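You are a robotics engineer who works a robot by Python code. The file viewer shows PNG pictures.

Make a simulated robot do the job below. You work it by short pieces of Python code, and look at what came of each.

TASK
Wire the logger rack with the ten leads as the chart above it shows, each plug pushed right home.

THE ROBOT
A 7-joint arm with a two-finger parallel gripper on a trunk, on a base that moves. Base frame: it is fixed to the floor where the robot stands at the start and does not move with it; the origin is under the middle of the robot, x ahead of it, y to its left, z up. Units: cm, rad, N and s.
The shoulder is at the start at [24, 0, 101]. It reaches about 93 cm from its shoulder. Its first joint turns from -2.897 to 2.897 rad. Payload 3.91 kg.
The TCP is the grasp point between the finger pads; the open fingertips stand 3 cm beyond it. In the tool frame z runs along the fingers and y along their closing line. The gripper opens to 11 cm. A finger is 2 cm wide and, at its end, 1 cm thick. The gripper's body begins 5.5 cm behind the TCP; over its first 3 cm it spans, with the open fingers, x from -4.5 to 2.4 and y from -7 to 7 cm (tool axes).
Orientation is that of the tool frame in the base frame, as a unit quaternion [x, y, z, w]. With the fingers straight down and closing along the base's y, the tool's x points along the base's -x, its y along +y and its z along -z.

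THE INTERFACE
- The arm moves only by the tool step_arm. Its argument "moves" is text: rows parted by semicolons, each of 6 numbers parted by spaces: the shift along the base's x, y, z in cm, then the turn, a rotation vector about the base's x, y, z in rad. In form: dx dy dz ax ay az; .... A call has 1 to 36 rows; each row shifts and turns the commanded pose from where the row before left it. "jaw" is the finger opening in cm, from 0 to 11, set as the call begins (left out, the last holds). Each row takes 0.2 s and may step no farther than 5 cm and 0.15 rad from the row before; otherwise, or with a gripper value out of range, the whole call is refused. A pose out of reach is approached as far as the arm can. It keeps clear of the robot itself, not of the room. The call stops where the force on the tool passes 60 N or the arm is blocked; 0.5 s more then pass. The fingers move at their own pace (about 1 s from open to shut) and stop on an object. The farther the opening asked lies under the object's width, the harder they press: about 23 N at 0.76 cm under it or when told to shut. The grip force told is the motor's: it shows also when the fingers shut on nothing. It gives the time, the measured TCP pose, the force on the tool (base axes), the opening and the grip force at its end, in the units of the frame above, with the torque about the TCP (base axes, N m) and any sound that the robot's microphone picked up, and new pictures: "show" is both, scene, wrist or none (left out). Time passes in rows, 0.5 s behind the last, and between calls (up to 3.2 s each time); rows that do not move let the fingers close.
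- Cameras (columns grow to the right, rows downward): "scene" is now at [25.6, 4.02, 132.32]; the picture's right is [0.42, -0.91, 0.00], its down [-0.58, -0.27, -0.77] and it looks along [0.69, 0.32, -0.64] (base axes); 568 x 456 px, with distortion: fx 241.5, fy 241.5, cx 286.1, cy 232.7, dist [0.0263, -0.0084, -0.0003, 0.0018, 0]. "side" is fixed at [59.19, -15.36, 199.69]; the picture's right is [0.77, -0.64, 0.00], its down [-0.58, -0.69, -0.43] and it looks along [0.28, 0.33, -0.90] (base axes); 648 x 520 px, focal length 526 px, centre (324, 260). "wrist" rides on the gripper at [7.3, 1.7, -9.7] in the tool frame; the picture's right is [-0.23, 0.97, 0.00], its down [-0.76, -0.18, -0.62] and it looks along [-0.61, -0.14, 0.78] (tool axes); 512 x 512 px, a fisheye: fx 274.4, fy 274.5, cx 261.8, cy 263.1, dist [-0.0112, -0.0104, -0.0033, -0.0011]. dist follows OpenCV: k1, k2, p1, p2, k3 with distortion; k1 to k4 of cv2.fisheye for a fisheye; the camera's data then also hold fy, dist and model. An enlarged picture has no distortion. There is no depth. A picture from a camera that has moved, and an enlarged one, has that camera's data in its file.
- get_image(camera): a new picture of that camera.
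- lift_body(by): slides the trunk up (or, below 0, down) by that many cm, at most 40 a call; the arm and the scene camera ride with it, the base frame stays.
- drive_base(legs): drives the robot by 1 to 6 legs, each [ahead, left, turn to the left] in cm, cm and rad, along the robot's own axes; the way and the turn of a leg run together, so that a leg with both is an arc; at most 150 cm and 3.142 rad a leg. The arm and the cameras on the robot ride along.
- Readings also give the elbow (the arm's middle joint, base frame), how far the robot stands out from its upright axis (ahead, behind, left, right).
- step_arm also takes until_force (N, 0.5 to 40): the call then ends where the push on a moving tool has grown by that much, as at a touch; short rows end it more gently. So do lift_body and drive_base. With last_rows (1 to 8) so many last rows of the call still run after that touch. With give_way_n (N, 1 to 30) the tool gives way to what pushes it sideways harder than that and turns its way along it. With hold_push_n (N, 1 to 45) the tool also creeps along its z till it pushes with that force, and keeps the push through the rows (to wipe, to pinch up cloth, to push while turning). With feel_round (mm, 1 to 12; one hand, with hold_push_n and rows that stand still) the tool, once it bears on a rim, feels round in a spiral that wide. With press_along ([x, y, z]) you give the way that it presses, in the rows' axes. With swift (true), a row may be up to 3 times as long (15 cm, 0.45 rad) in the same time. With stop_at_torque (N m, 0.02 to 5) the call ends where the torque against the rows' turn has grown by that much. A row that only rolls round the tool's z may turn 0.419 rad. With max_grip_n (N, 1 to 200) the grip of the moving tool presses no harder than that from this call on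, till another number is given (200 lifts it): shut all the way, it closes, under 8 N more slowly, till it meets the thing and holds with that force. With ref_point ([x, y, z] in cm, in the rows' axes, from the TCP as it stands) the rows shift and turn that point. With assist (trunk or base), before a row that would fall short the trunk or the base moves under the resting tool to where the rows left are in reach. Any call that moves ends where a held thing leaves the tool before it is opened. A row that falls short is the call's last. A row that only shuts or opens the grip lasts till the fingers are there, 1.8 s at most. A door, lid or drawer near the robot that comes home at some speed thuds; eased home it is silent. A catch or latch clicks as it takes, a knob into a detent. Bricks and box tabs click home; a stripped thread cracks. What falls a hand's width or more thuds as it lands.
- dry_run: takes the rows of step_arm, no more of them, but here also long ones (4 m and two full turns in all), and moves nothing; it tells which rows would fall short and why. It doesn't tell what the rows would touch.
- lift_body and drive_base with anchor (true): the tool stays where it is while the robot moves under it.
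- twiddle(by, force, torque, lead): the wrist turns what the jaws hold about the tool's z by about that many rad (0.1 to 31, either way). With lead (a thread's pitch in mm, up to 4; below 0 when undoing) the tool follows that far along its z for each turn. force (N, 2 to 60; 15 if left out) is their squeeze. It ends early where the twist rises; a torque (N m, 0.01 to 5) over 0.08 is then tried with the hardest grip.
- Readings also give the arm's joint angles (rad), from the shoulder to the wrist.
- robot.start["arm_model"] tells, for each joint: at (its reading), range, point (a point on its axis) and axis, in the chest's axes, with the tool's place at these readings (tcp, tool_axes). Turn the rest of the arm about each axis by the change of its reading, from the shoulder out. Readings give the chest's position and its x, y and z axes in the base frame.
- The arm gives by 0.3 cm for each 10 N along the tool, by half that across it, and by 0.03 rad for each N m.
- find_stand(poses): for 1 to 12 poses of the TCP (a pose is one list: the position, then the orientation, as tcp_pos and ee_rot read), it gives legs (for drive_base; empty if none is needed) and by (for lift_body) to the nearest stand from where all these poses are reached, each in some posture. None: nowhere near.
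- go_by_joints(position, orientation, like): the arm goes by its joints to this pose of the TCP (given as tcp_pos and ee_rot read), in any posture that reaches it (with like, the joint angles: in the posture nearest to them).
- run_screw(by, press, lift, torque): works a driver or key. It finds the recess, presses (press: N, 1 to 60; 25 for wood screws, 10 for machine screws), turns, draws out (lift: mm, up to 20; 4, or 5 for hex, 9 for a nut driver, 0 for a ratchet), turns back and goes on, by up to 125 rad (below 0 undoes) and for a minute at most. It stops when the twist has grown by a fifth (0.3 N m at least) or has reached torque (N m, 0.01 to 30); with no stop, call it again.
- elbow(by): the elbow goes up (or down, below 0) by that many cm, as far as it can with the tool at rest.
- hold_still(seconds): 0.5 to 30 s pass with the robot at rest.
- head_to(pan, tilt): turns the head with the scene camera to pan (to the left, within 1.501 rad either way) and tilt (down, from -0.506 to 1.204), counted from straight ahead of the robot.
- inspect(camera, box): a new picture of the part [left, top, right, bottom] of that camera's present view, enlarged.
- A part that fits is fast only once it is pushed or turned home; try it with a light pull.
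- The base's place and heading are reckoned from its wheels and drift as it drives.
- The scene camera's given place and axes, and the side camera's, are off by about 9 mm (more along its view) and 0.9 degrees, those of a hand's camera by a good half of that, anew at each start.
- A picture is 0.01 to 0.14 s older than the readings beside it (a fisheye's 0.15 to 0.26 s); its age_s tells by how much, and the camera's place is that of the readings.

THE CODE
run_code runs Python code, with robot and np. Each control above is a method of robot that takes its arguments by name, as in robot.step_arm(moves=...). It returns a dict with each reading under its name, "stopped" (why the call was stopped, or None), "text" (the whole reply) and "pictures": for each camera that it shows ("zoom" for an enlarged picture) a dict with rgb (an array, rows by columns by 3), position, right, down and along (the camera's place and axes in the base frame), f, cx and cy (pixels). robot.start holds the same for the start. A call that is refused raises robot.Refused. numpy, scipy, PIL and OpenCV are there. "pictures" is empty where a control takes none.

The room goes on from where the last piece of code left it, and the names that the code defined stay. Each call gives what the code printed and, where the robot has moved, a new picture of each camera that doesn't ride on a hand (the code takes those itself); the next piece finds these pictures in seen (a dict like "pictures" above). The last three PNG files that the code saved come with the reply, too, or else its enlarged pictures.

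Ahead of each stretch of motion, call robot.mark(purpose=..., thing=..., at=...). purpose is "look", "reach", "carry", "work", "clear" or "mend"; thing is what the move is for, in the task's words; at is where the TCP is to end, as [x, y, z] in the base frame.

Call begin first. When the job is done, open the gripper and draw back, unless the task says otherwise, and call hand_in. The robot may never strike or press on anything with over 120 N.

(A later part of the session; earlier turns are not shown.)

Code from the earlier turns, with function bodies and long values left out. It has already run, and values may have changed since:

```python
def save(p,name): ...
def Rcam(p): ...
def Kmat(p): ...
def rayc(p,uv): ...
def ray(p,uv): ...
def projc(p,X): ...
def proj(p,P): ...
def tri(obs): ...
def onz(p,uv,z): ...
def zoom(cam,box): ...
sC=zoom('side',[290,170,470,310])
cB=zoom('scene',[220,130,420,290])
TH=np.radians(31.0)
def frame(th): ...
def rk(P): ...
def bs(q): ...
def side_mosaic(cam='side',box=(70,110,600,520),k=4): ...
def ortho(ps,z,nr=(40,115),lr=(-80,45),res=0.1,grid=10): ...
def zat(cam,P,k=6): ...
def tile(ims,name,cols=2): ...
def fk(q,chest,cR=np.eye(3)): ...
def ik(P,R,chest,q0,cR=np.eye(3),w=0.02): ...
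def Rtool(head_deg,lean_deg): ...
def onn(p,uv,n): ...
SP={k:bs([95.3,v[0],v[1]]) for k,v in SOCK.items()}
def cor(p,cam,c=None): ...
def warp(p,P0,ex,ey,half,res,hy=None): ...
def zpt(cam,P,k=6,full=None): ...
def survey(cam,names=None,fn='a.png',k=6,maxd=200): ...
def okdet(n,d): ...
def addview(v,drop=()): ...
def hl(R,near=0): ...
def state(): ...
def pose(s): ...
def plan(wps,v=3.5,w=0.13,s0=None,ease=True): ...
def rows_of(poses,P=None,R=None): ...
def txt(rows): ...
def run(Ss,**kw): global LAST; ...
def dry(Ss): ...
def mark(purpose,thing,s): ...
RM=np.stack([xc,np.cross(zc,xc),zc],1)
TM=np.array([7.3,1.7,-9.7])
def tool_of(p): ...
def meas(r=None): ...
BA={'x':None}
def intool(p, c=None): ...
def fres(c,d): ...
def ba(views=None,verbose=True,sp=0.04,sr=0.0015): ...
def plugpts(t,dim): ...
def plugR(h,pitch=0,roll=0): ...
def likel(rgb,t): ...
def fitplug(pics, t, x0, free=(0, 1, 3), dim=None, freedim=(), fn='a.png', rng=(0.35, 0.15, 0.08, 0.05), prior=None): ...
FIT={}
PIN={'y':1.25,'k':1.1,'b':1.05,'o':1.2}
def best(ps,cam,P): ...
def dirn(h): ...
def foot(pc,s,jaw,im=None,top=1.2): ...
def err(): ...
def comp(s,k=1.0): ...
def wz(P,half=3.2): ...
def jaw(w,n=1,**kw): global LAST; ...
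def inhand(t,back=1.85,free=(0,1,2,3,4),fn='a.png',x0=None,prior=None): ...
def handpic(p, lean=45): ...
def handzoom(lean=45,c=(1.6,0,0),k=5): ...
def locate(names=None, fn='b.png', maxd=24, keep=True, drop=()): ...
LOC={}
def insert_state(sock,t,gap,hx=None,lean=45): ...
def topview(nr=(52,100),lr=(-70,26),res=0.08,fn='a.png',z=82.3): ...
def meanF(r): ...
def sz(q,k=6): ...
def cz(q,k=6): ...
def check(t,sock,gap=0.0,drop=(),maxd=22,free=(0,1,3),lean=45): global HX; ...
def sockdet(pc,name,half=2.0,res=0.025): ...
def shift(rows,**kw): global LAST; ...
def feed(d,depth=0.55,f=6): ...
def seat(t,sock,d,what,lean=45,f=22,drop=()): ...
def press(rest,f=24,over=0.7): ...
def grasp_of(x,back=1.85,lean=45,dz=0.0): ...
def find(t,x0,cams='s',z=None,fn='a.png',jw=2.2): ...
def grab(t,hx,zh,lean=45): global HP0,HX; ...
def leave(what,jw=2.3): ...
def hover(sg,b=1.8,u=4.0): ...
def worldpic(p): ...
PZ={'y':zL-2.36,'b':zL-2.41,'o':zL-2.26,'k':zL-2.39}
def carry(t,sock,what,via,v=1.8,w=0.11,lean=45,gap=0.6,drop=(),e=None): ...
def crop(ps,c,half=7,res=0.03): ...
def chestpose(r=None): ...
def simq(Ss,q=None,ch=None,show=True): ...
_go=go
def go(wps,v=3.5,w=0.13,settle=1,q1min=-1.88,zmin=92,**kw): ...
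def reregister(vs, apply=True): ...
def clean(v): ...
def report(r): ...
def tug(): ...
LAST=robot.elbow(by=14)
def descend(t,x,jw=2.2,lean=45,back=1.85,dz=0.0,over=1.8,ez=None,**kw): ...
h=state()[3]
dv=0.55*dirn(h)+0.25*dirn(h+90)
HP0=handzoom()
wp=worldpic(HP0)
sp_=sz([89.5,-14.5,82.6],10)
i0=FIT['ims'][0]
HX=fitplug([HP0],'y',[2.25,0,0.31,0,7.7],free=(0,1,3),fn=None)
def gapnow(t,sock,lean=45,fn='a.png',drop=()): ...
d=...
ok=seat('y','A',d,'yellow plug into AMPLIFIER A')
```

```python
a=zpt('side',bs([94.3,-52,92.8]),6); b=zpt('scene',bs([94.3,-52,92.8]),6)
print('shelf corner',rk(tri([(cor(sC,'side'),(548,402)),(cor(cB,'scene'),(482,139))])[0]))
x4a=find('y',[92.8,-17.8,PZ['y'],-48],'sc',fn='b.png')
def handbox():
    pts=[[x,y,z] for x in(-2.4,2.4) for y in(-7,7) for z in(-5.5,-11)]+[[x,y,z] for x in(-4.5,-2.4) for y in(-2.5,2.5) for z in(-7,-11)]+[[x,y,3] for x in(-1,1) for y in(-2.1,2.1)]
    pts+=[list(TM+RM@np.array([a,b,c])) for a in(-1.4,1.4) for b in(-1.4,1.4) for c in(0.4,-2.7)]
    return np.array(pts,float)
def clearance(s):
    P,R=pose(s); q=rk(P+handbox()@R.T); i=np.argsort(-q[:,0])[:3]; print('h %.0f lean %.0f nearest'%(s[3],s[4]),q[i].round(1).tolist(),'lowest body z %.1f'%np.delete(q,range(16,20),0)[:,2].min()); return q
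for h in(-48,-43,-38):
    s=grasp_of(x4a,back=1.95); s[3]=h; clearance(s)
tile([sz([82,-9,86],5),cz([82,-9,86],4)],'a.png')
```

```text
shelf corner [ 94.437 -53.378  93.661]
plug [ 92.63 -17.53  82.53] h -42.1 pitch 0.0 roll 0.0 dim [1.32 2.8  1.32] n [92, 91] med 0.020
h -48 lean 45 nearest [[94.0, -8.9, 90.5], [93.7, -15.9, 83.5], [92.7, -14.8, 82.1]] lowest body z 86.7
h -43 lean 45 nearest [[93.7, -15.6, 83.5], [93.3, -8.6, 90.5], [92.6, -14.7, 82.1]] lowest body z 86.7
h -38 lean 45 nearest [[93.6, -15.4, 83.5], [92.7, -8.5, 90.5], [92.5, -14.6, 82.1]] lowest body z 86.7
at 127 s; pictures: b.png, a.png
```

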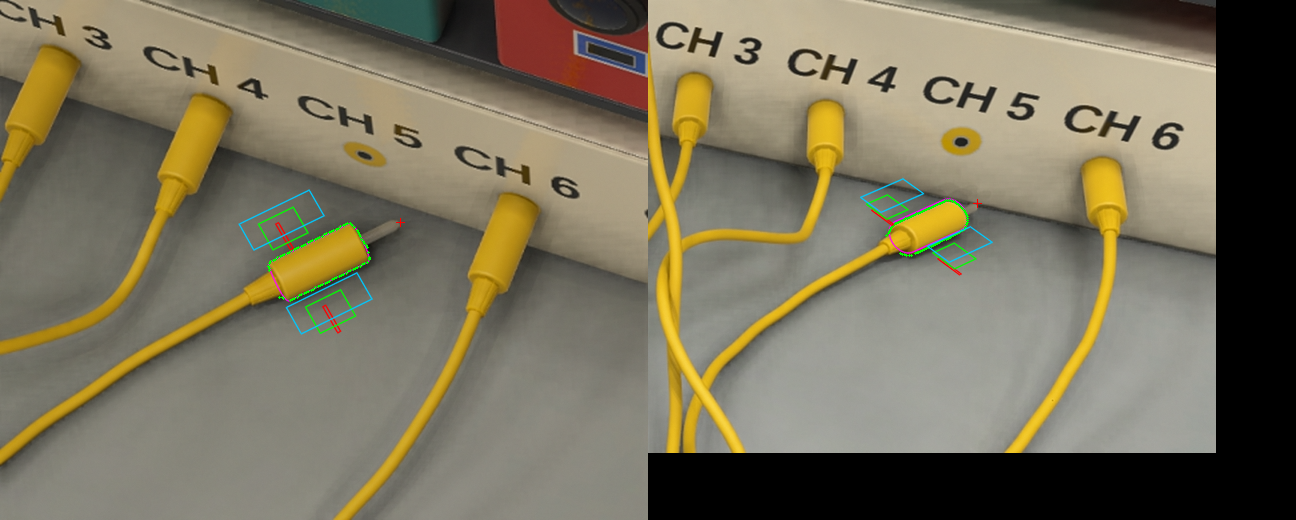

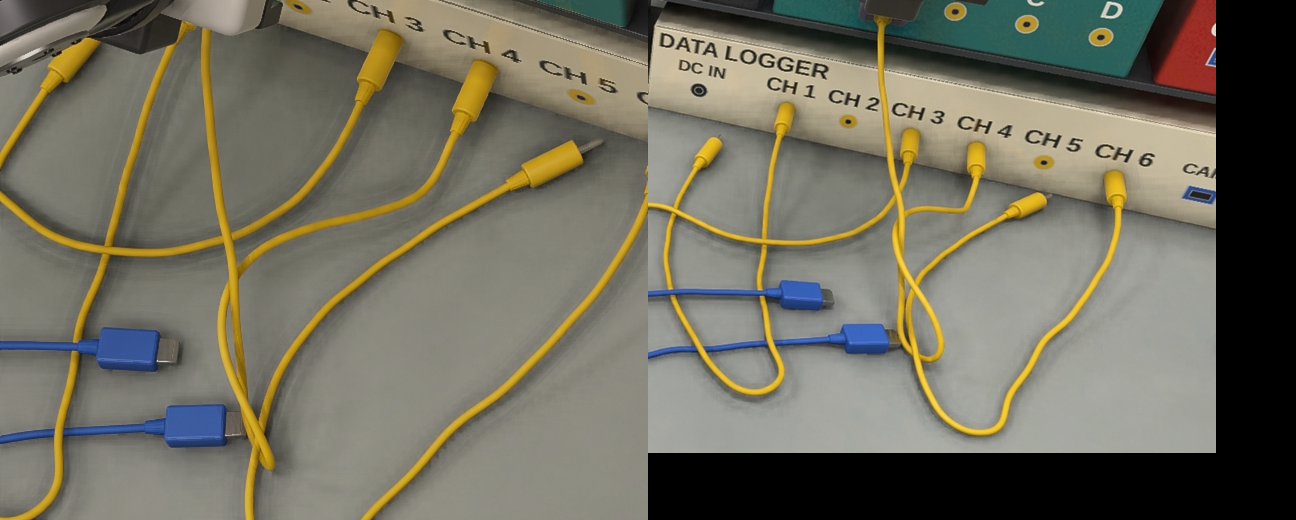

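```python
sg=grasp_of(x4a,back=1.95,lean=41); sg[3]=-39.5; clearance(sg)
w=leave('yellow plug in AMPLIFIER A',2.2); mark('reach','free plug of the CH 6 lead',sg)
go([w,[87.5,-9,99.5,-10,39],[87.5,-15.5,95,-27,41],hover(sg,1.0,4.4)],v=2.8,settle=2)
x4a=find('y',x4a[:4],'w',fn='b.png'); locate(fn=None)
tile([sz([86,-9,88],5),cz([86,-9,88],4)],'a.png')
```

```text
h -40 lean 41 nearest [[93.7, -15.5, 83.4], [93.3, -8.9, 90.7], [92.5, -14.6, 82.1]] lowest body z 87.3
t 128.3 G [92.1  -2.47 96.37] h -0.8 lean 37.6 err [0.22 0.16 0.06] F [-0.8 -0.1  0.3] M [-0.01  0.01 -0.02] w 2.26 elb [ 51.  21. 112.] q [-0.89  1.84  1.5   1.55  1.77  1.18 -0.83] 
t 131.2 G [ 90.53 -15.55  87.06] h -39.4 lean 40.8 err [ 0.12  0.03 -0.  ] F [-0.2  0.4 -0.3] M [0.03 0.01 0.  ] w 2.26 elb [ 54.  19. 103.] q [-0.81  1.61  1.52  1.58  1.68  0.92 -0.23] 
plug [ 92.49 -17.65  82.53] h -41.9 pitch 0.0 roll 0.0 dim [1.32 2.8  1.32] n [52] med 0.002
located [ 90.68 -15.41  87.09 -39.4   40.76] shift [0.15 0.14 0.03] {'C': 0.005, 'D': 0.004, 'CH5': 0.002}
at 131 s; pictures: scene, side, b.png, a.png
```

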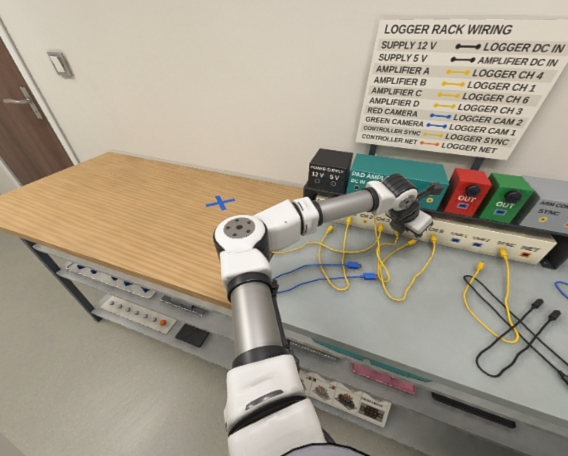

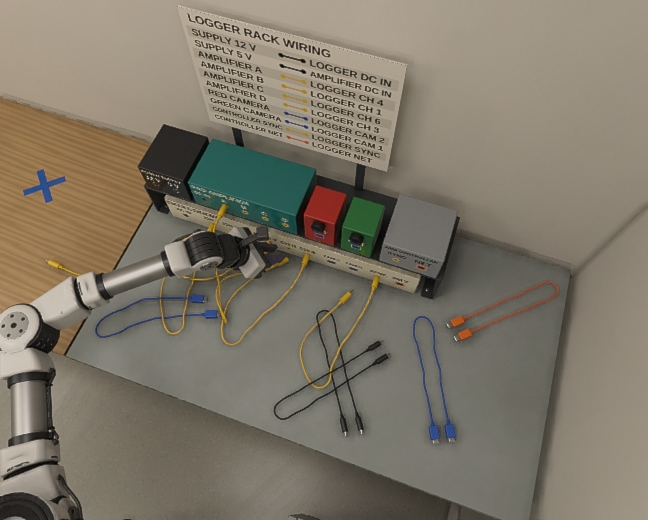

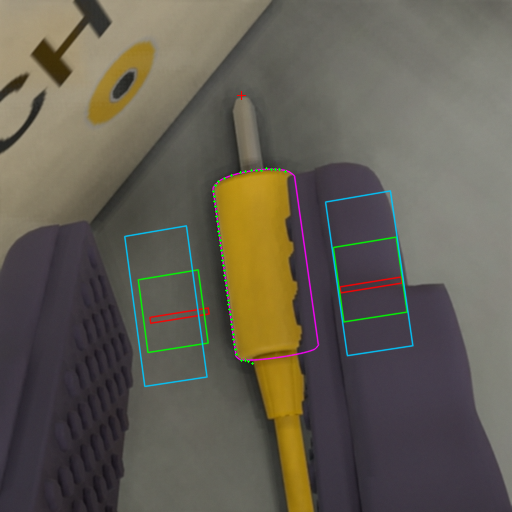

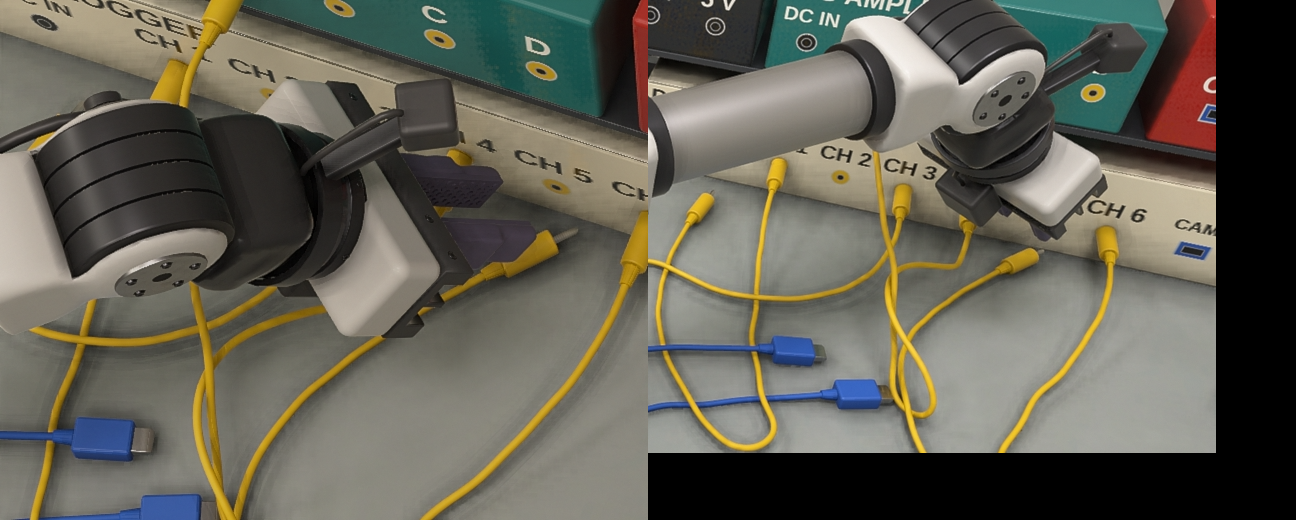

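```python
xx=x4a.copy(); sg=grasp_of(xx,1.95,41); sg[3]=-40.5; e=err(); s=sg-np.r_[e[:2],0.7*(LOC['s'][2]-state()[2]),0,0]
go([s+np.r_[-0.15*dirn(s[3])[:2],2.4,0,0],s],v=0.9,settle=2,jaw=1.9,until_force=8); print(meanF(LAST))
hp=handzoom(41,k=4.5); locate(keep=False,fn=None)
hx=fitplug([hp],'y',[1.95,0,PZ['y']-LOC['s'][2],-1,0],free=(0,1,3),fn='a.png',rng=(0.45,0.25,0.12,0.06))
```

```text
t 133.9 G [ 91.   -16.24  82.81] h -40.4 lean 40.9 err [0.09 0.14 0.17] F [-0.2  0.3  0.1] M [ 0.01 -0.02  0.01] w 1.94 elb [ 53.  18. 101.] q [-0.79  1.55  1.57  1.56  1.73  0.87 -0.21] 
[-0.161  0.178  0.07 ]
located [ 91.03 -16.09  82.81 -40.39  40.86] shift [ 0.03  0.15 -0.  ] {'CH5': 0.003}
plug [ 2.12 -0.06 -0.28] h -1.4 pitch 0.0 roll 0.0 dim [1.32 2.8  1.32] n [87] med 0.004
at 134 s; pictures: scene, side, a.png
```

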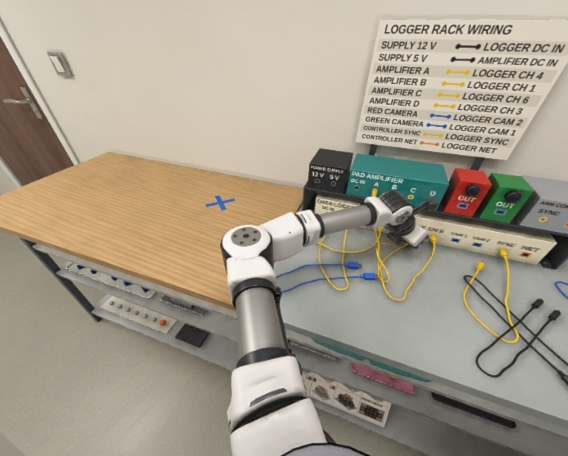

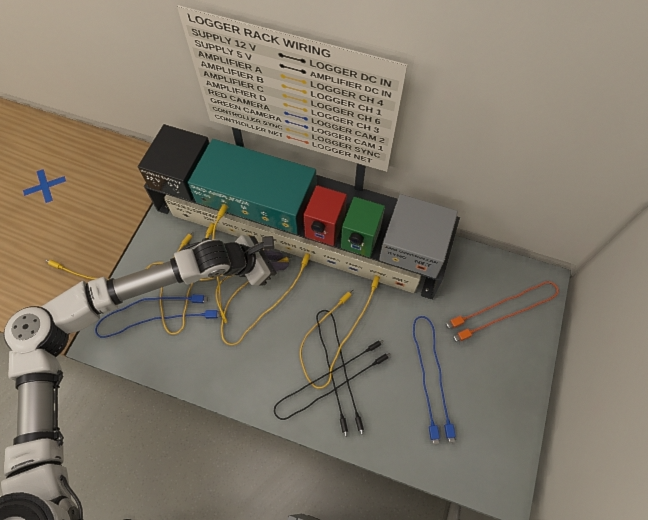

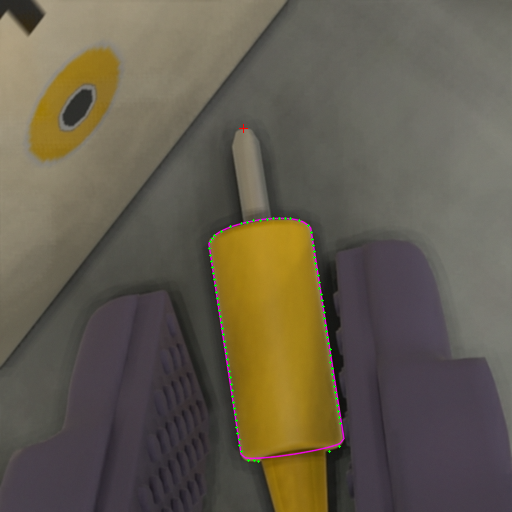

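```python
shift([[0.08,-0.08,-0.17]]+[[0,0,0]]*4,jaw=0); print(meanF(LAST))
locate(keep=False,fn=None); HP0=handzoom(41)
x=fitplug([HP0],'y',[2.0,0,PZ['y']-LOC['s'][2],0,0],free=(0,1,2,3,4),fn=None)
HX=fitplug([HP0],'y',[2.0,0,PZ['y']-LOC['s'][2],0,0],free=(0,1,3),fn='a.png')
```

```text
t 134.9 G [ 91.12 -16.22  82.54] h -40.5 lean 41.0 err [0.12 0.24 0.06] F [ 0.4 -0.7  1.5] M [-0.04 -0.   -0.01] w 1.18 elb [ 54.  18. 101.] q [-0.78  1.54  1.57  1.56  1.73  0.86 -0.21] 
[ 0.308 -0.594  1.44 ]
located [ 91.22 -16.23  82.58 -40.48  41.03] shift [ 0.09 -0.01  0.05] {'CH5': 0.002}
plug [ 1.93  0.05 -0.12] h 1.5 pitch -0.8 roll 0.0 dim [1.32 2.8  1.32] n [51] med 0.005
plug [ 1.92  0.04 -0.06] h 1.4 pitch 0.0 roll 0.0 dim [1.32 2.8  1.32] n [51] med 0.005
at 135 s; pictures: scene, side, a.png
```

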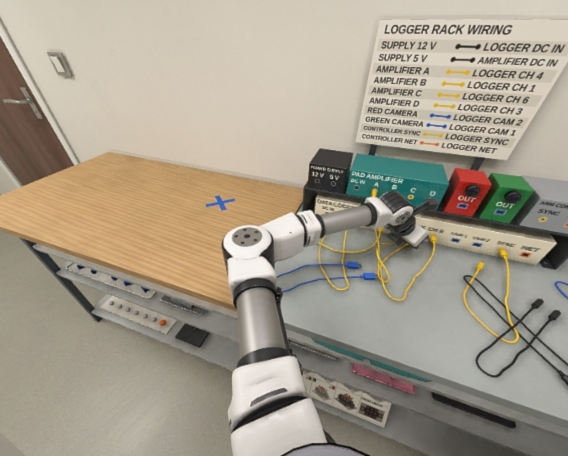

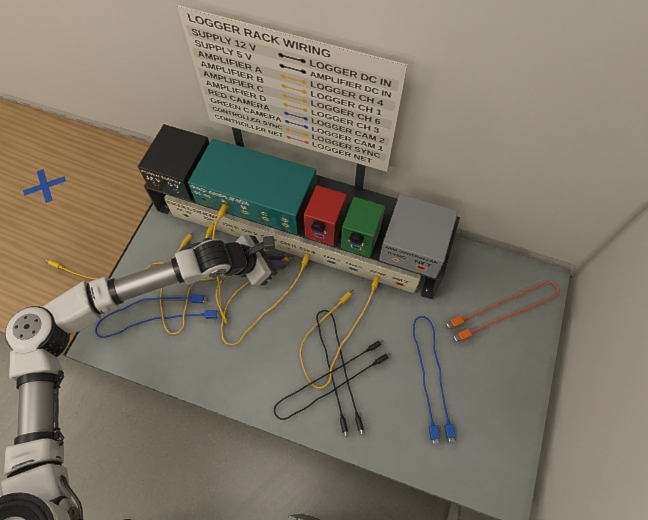

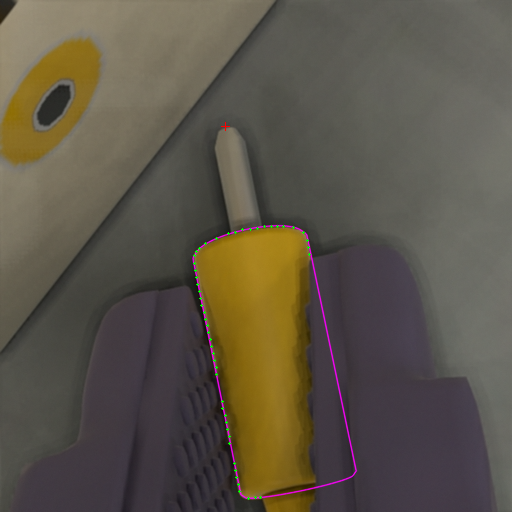

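```python
d=carry('y','C','yellow lead from CH 6 to AMPLIFIER C',lambda a,b:[[90.4,-16.6,86,-34,41],[87.8,-16.2,92,-16,41],[87.8,-13.4,96.3,-4,41]],v=2.4,lean=41)
```

```text
t 137.4 G [ 90.49 -12.2   96.42] h -1.7 lean 40.9 err [0.09 0.17 0.09] F [ 1.1  1.4 -0.9] M [-0.02  0.02  0.04] w 1.18 elb [ 53.  16. 111.] q [-0.75  1.83  1.49  1.64  1.91  1.24 -1.05] 
plug [ 1.91  0.01 -0.06] h 0.5 pitch 0.0 roll 0.0 dim [1.32 2.8  1.32] n [54] med 0.008
located [ 90.62 -12.1   96.45  -1.63  40.97] shift [0.13 0.1  0.02] {'B': 0.003, 'C': 0.005, 'D': 0.001}
to go [ 0.55 -0.11 -0.04  0.65  0.03]
at 137 s; pictures: scene, side, a.png, b.png
```

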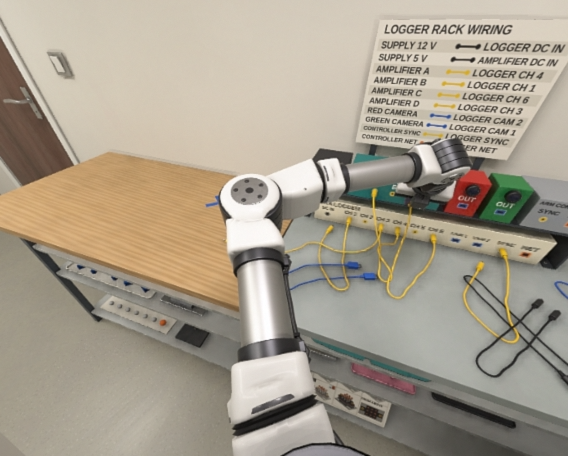

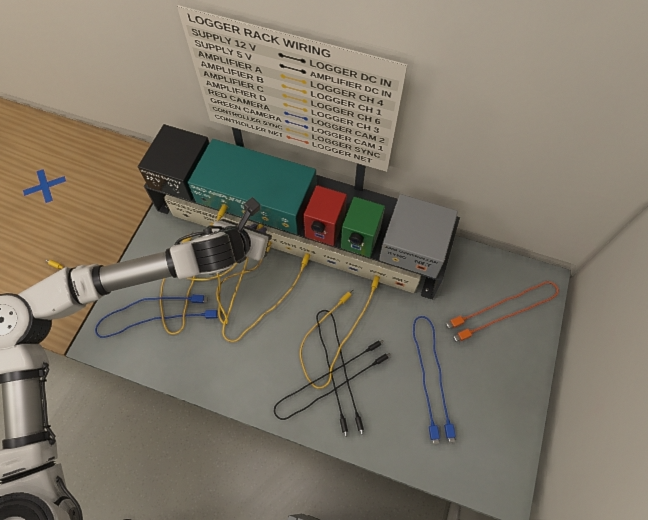

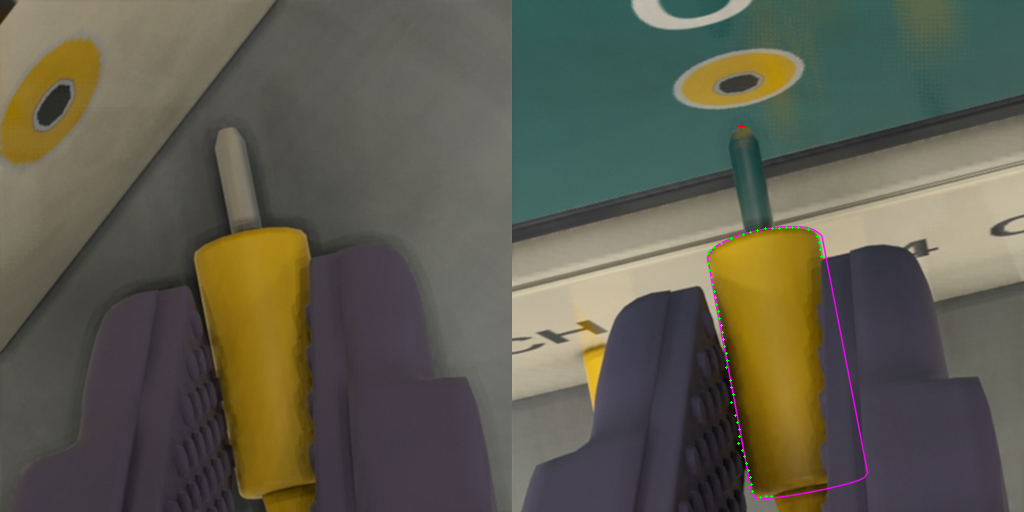

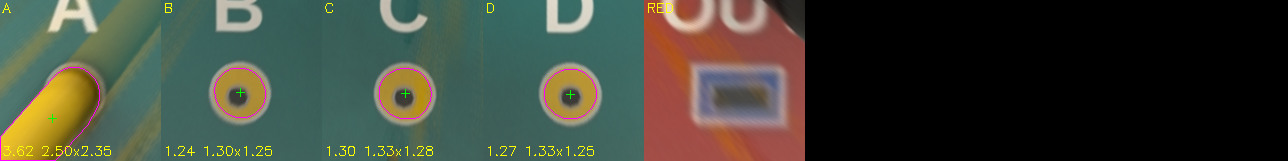

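```python
def tipoff(t,sock,lean=45):
    tip=bs(HX[:3])+plugR(HX[3],HX[4])[:,0]*PIN[t]; R=LOC['R']@Rtool(0,lean).T; ax=rk(R@plugR(HX[3],HX[4])[:,0])
    d=rk(SP[sock]-bs(LOC['s'][:3])-R@tip); print('tip to go',d.round(2),'axis yaw %.1f pitch %.1f'%(np.degrees(np.arctan2(ax[1],ax[0])-(BA['x'][18]-TH)),np.degrees(np.arcsin(ax[2])))); return d
def check(t,sock,gap=0.0,drop=(),maxd=22,free=(0,1,3),lean=45):
    global HX
    hp=handzoom(lean); HX=fitplug([hp],t,HX[:6],free=free,fn=None); tile([HP0,FIT['ims'][0]],'a.png')
    locate(maxd=maxd,drop=drop); return tipoff(t,sock,lean)
d=tipoff('y','C',41)
ok=seat('y','C',d,'yellow plug into AMPLIFIER C',lean=41); print(ok)
ps1=topview(lr=(-50,42),fn='b.png')
tile([sz([76,-4,84],5),cz([76,-4,84],4)],'c.png')
```

```text
tip to go [ 0.55 -0.07 -0.04] axis yaw -0.7 pitch -0.0
t 139.2 G [ 91.66 -12.24  96.64] h -1.7 lean 40.8 err [0.15 0.21 0.35] F [-2.5  1.7 -0.4] M [0.04 0.1  0.06] w 1.18 elb [ 54.  16. 111.] q [-0.73  1.83  1.5   1.59  1.91  1.23 -1.03] 
t 140.9 G [ 92.53 -12.29  96.59] h -1.5 lean 40.1 err [-0.5   0.16  0.31] F [-21.9   3.9   0.6] M [0.08 0.43 0.16] w 1.18 elb [ 54.  15. 111.] q [-0.7   1.82  1.5   1.54  1.89  1.23 -0.99] 
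  > heard: snap
t 142.4 G [ 92.45 -12.38  96.42] h -1.6 lean 41.1 err [0.31 0.07 0.12] F [2.4 1.9 0.8] M [ 0.05 -0.05  0.1 ] w 1.18 elb [ 54.  15. 111.] q [-0.72  1.82  1.5   1.56  1.91  1.22 -1.01] 
pull [2.51 1.07 0.39]
plug [ 1.94  0.02 -0.06] h 0.8 pitch 0.0 roll 0.0 dim [1.32 2.8  1.32] n [52] med 0.006
located [ 92.45 -12.38  96.42  -1.63  41.13] shift [ 0. -0. -0.] {}
gap 0.10 plug off socket l,z: -0.17 0.02
False
at 142 s; pictures: scene, side, a.png, b.png, c.png
```

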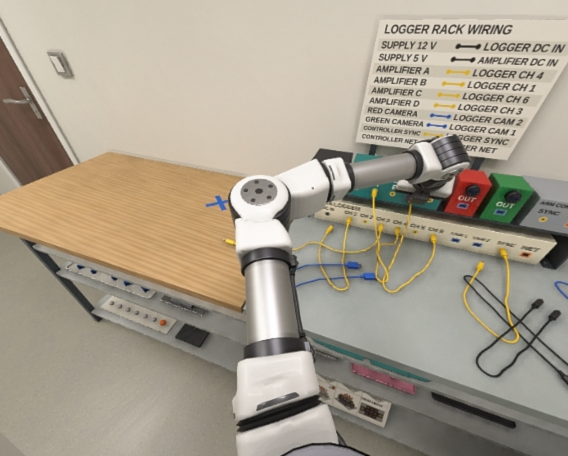

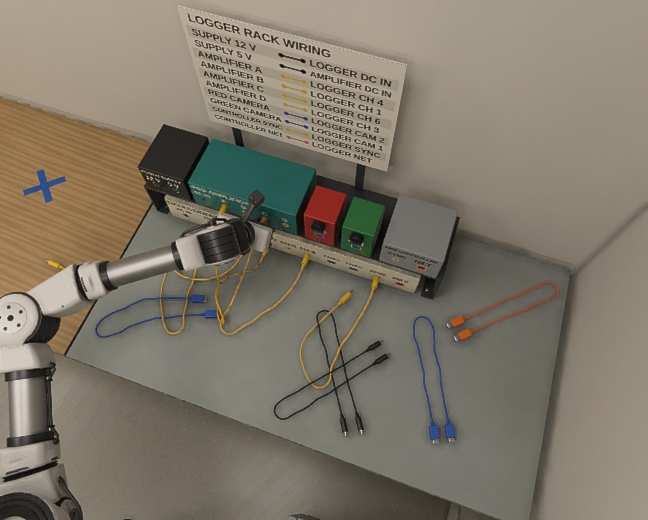

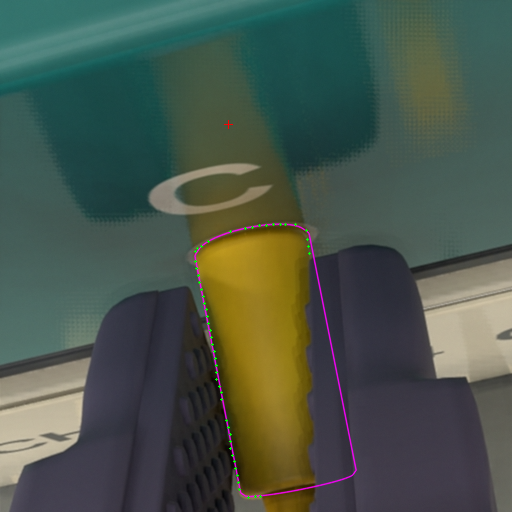

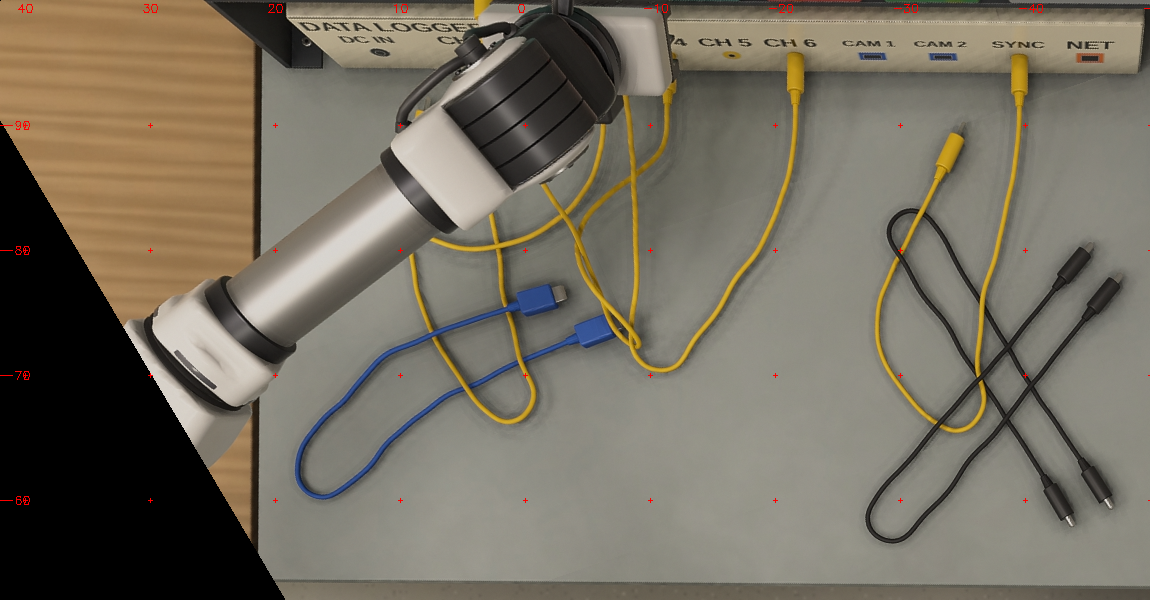

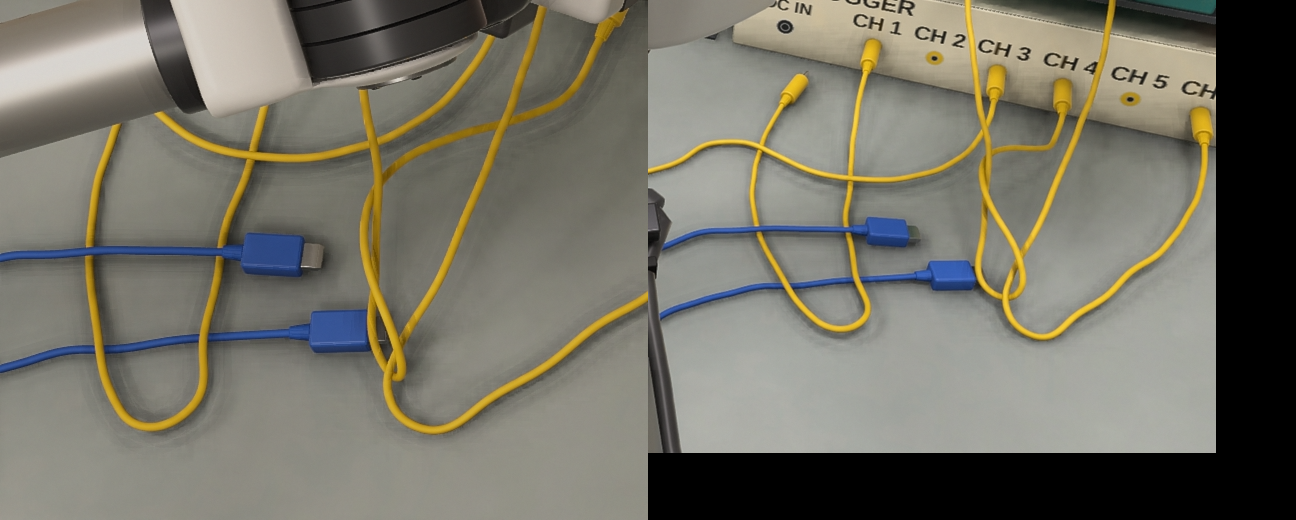

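```python
xb=fitplug([sz([76,-1,82.5],10),cz([76,-1,82.5],8)],'b',[76.3,-2.2,PZ['b'],-78,0,0],free=(0,1,2,3,4,5),rng=(0.6,0.35,0.2,0.1,0.06),fn=None)
xb[2]=PZ['b']; sg=grasp_of(xb,back=1.8)
w=leave('yellow plug in AMPLIFIER C',2.7); mark('reach','left blue lead, first plug',sg)
go([w,[83,-8,101,-22,43],[76.5,0.5,97,-58,45],hover(sg,1.5,4.4)],v=3.2,settle=2)
pw=wz(bs([76,-1,82.5]),4.0)
xb=fitplug([pw],'b',xb[:4],free=(0,1,3),rng=(0.6,0.35,0.2,0.1,0.06),fn=None); tile([foot(pw,grasp_of(xb,1.8),2.7,FIT['ims'][0]),robot.get_image(camera='wrist')['pictures']['wrist']],'a.png'); locate(fn=None,maxd=30)
```

```text
plug [76.48 -2.47 82.07] h -73.2 pitch -2.8 roll -0.4 dim [1.76 2.75 1.2 ] n [65, 110] med 0.003
t 143.2 G [ 92.49 -12.43  96.46] h -1.5 lean 41.3 err [0.35 0.01 0.17] F [-0.3  0.1 -0.3] M [-0.01 -0.01  0.01] w 2.67 elb [ 54.  16. 111.] q [-0.72  1.82  1.5   1.56  1.92  1.23 -1.02] 
t 146.6 G [75.74  0.81 87.23] h -72.9 lean 45.1 err [0.21 0.12 0.16] F [-0.4  0.3  0.1] M [ 0.   -0.01  0.02] w 2.67 elb [39. 29. 93.] q [-1.31  1.3   1.28  1.79  1.25  1.32  0.75] 
plug [76.26 -2.61 82.48] h -73.8 pitch 0.0 roll 0.0 dim [1.76 2.75 1.2 ] n [68] med 0.002
located [ 75.84   0.89  87.17 -72.9   44.99] shift [ 0.09  0.08 -0.06] {'DC': 0.006, 'CH2': 0.007}
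at 147 s; pictures: scene, side, a.png
```

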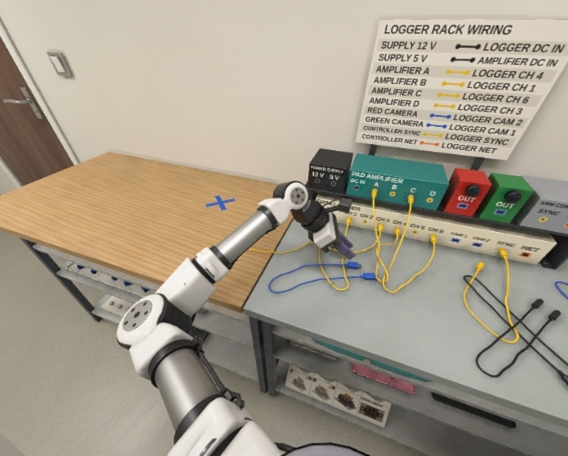

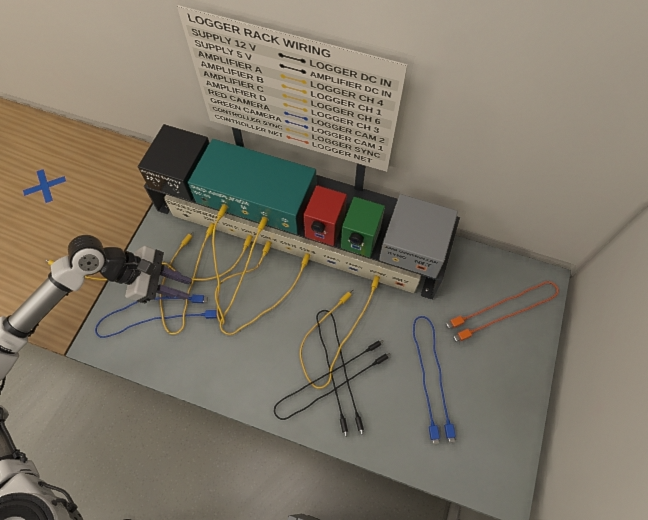

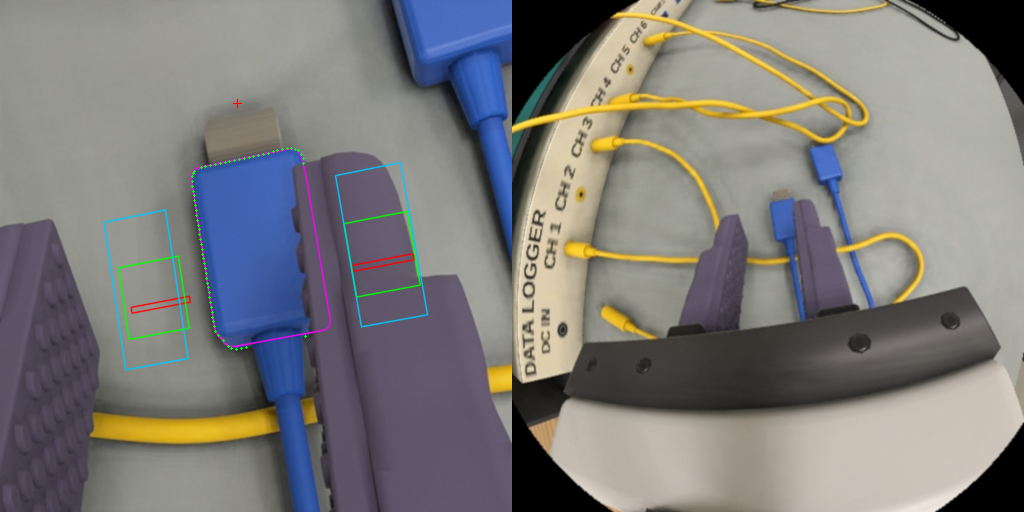

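```python
PIN['b']=1.0
def go(wps,v=3.5,w=0.13,settle=1,q1min=-1.85,zmin=92,**kw):
    o=simq(plan(wps,v,w),show=False); low=(o[:,9]<zmin)&(o[:,7]>44)
    if o[:,0].min()<q1min or low.any() or o[:,10].max()>0.5:
        simq(plan(wps,v,w)); raise RuntimeError('posture check failed')
    return _go(wps,v,w,settle,**kw)
hx=descend('b',xb,jw=2.6,back=1.8,dz=-0.03); locate(keep=False,fn=None,maxd=30)
hp=handzoom(k=4.5); x=fitplug([hp],'b',[1.8,0,-0.15,0,0],free=(0,1,2,3,4,5),fn='a.png')
```

```text
t 148.1 G [75.77 -0.88 82.64] h -73.4 lean 45.2 err [0.21 0.12 0.07] F [0.3 0.1 1.2] M [-0.02 -0.03 -0.03] w 2.67 elb [39. 29. 91.] q [-1.31  1.24  1.36  1.81  1.32  1.26  0.77] 
mean F [-0.064 -0.475 -0.37 ]
plug [ 1.83 -0.01 -0.16] h -0.9 pitch 0.0 roll 0.0 dim [1.76 2.75 1.2 ] n [107] med 0.006
located [ 75.82  -0.74  82.58 -73.36  44.99] shift [ 0.06  0.14 -0.05] {'DC': 0.005, 'CH2': 0.007}
plug [ 1.77 -0.02 -0.09] h -0.1 pitch -3.5 roll 0.4 dim [1.76 2.75 1.2 ] n [105] med 0.004
at 148 s; pictures: scene, side, a.png
```

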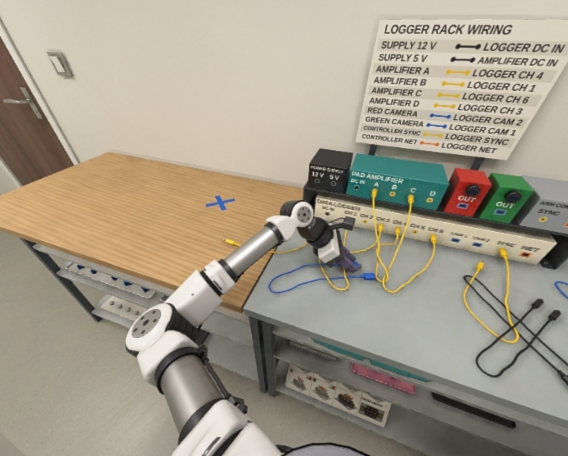

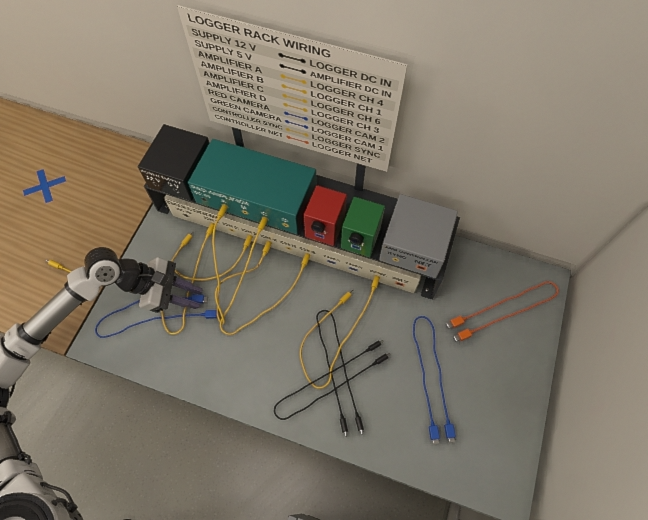

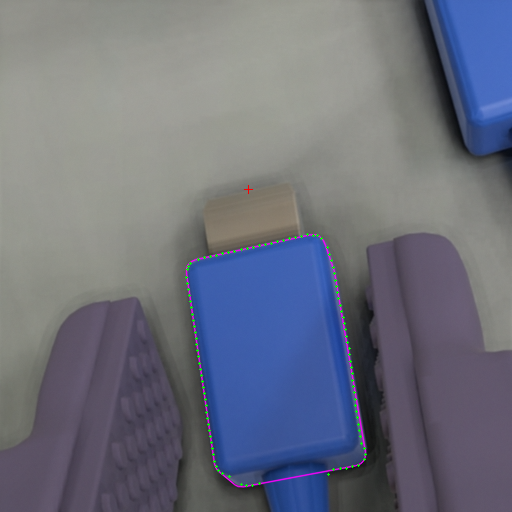

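```python
jaw(0); HP0=handzoom(); x=fitplug([HP0],'b',[1.8,0,-0.1,0,-3,0],free=(0,1,2,3,4),fn=None)
HX=fitplug([HP0],'b',[1.8,0,-0.11,0,-3,0],free=(0,1,3),fn='a.png')
s=insert_state('CAM1','b',0.6); print(s)
wp1=[[73.5,0,88,-76,45],[63.5,-3,91,-82,45],[59,-15,93,-80,45],[58.5,-30,97,-70,45],[60,-39,102,-55,45]]
wp2=[[70,-36,96,-25,46],[84,-29.5,87,-5,48],s]
o=simq(plan(wp1+wp2,3)); print(o[::4,7:10].round(0).tolist())
```

```text
t 148.9 G [75.76 -0.88 82.64] h -73.4 lean 45.2 err [0.21 0.12 0.07] F [-0.3  0.2  0.2] M [ 0.03 -0.02  0.  ] w 1.71 elb [39. 29. 91.] q [-1.31  1.24  1.36  1.81  1.32  1.26  0.77] 
plug [ 1.82  0.02 -0.13] h -0.1 pitch -3.0 roll 0.0 dim [1.76 2.75 1.2 ] n [55] med 0.002
plug [ 1.81  0.02 -0.11] h -0.5 pitch -3.0 roll 0.0 dim [1.76 2.75 1.2 ] n [50] med 0.003
[ 90.944 -28.17   84.88    0.02   48.   ]
sim end q [-0.35  1.78  1.81  1.53  2.22  1.16 -1.51] elbow [ 59.   4. 108.] | min q1 -1.46 max q4 2.39 min elbow z 91 max|q5| 2.22 max|q6| 1.39 max|q7| 1.58 max err 0.01
[[39.0, 29.0, 91.0], [35.0, 31.0, 93.0], [36.0, 31.0, 95.0], [45.0, 27.0, 101.0], [53.0, 18.0, 109.0], [55.0, 9.0, 117.0], [56.0, 7.0, 116.0], [57.0, 7.0, 112.0], [59.0, 4.0, 108.0]]
at 149 s; pictures: scene, side, a.png
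```

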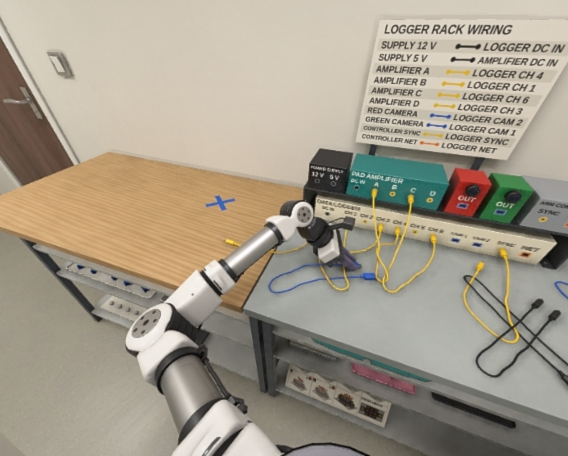

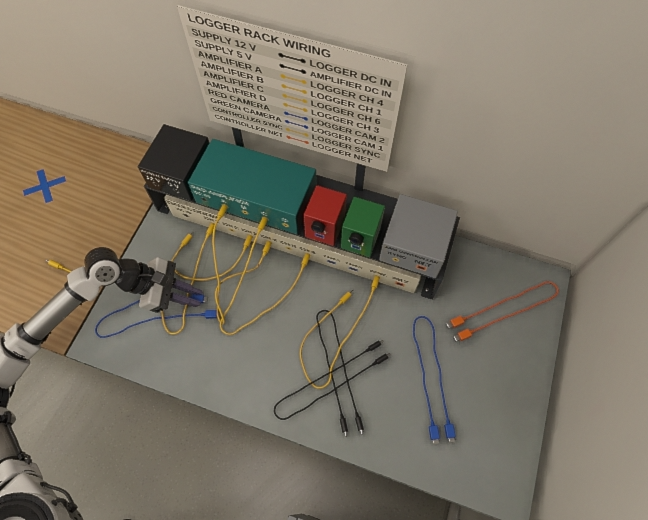

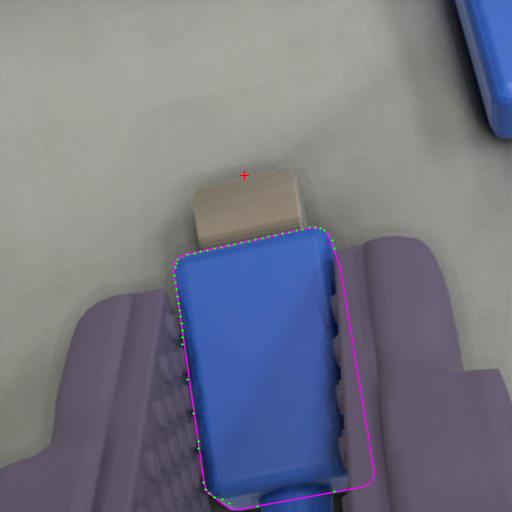

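```python
mark('carry','blue lead, round the yellow loop, to LOGGER CAM 1',s)
go(wp1[:4],v=2.8,settle=1,until_force=None) if False else go(wp1[:4],v=2.8,settle=1)
ps1=topview(lr=(-50,42),fn='a.png'); save(cz([68,-2,84],2.5),'b.png')
```

```text
t 152.9 G [ 58.65 -29.94  96.95] h -69.7 lean 45.0 err [ 0.15  0.06 -0.05] F [0.1 0.4 0. ] M [-0.03  0.01 -0.01] w 1.71 elb [ 52.  20. 107.] q [-0.87  1.7   1.23  2.35  1.58  1.   -0.48]
at 153 s; pictures: scene, side, a.png, b.png
```

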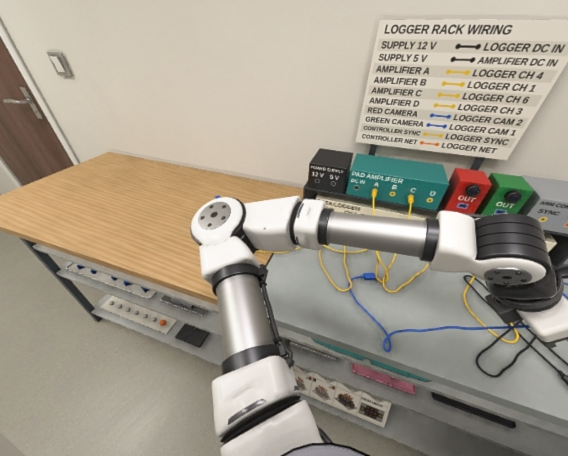

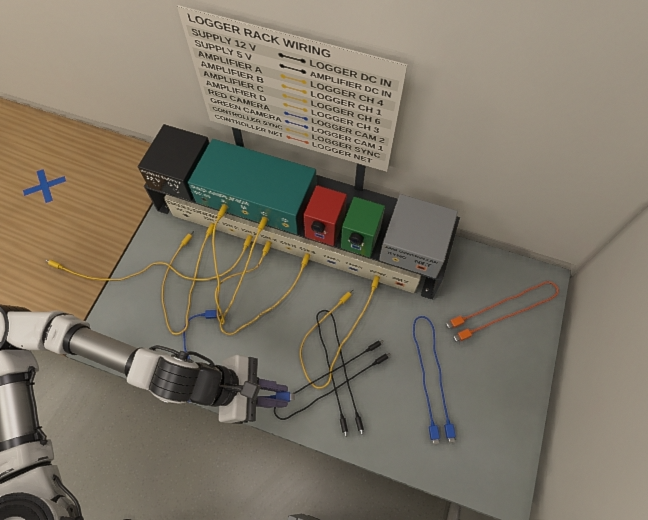

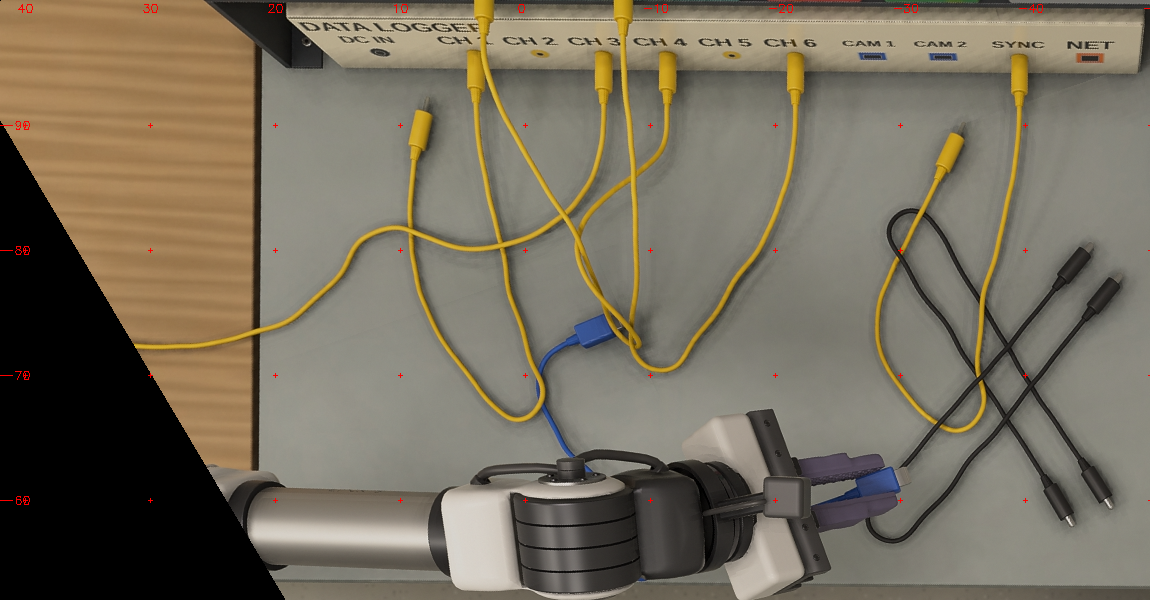

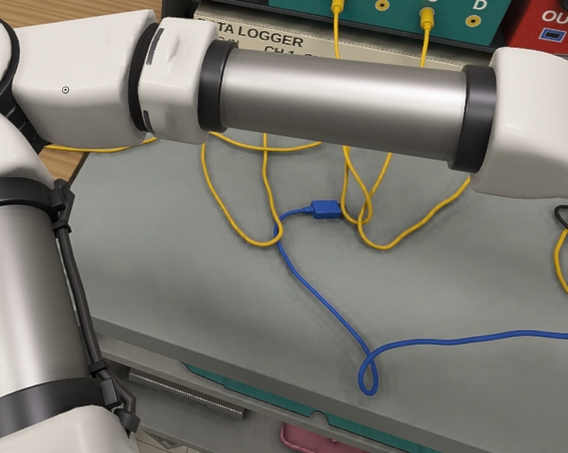

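```python
tile([cz([57,-9,84],5),cz([69,-4,83],6),sz([69,-4,83],6),robot.get_image(camera='wrist')['pictures']['wrist']],'a.png')
pc=cor(robot.get_image(camera='scene')['pictures']['scene'],'scene')
print([rk(onz(pc,uv,82.1)).round(1) for uv in [(386,350),(387,334),(352,290),(368,277)]])
```

```text
[array([ 54.7, -10.6,  82.1]), array([ 58.4, -10.7,  82.1]), array([67.5, -2. , 82.1]), array([73.3, -5.5, 82.1])]
at 153 s; pictures: a.png
```

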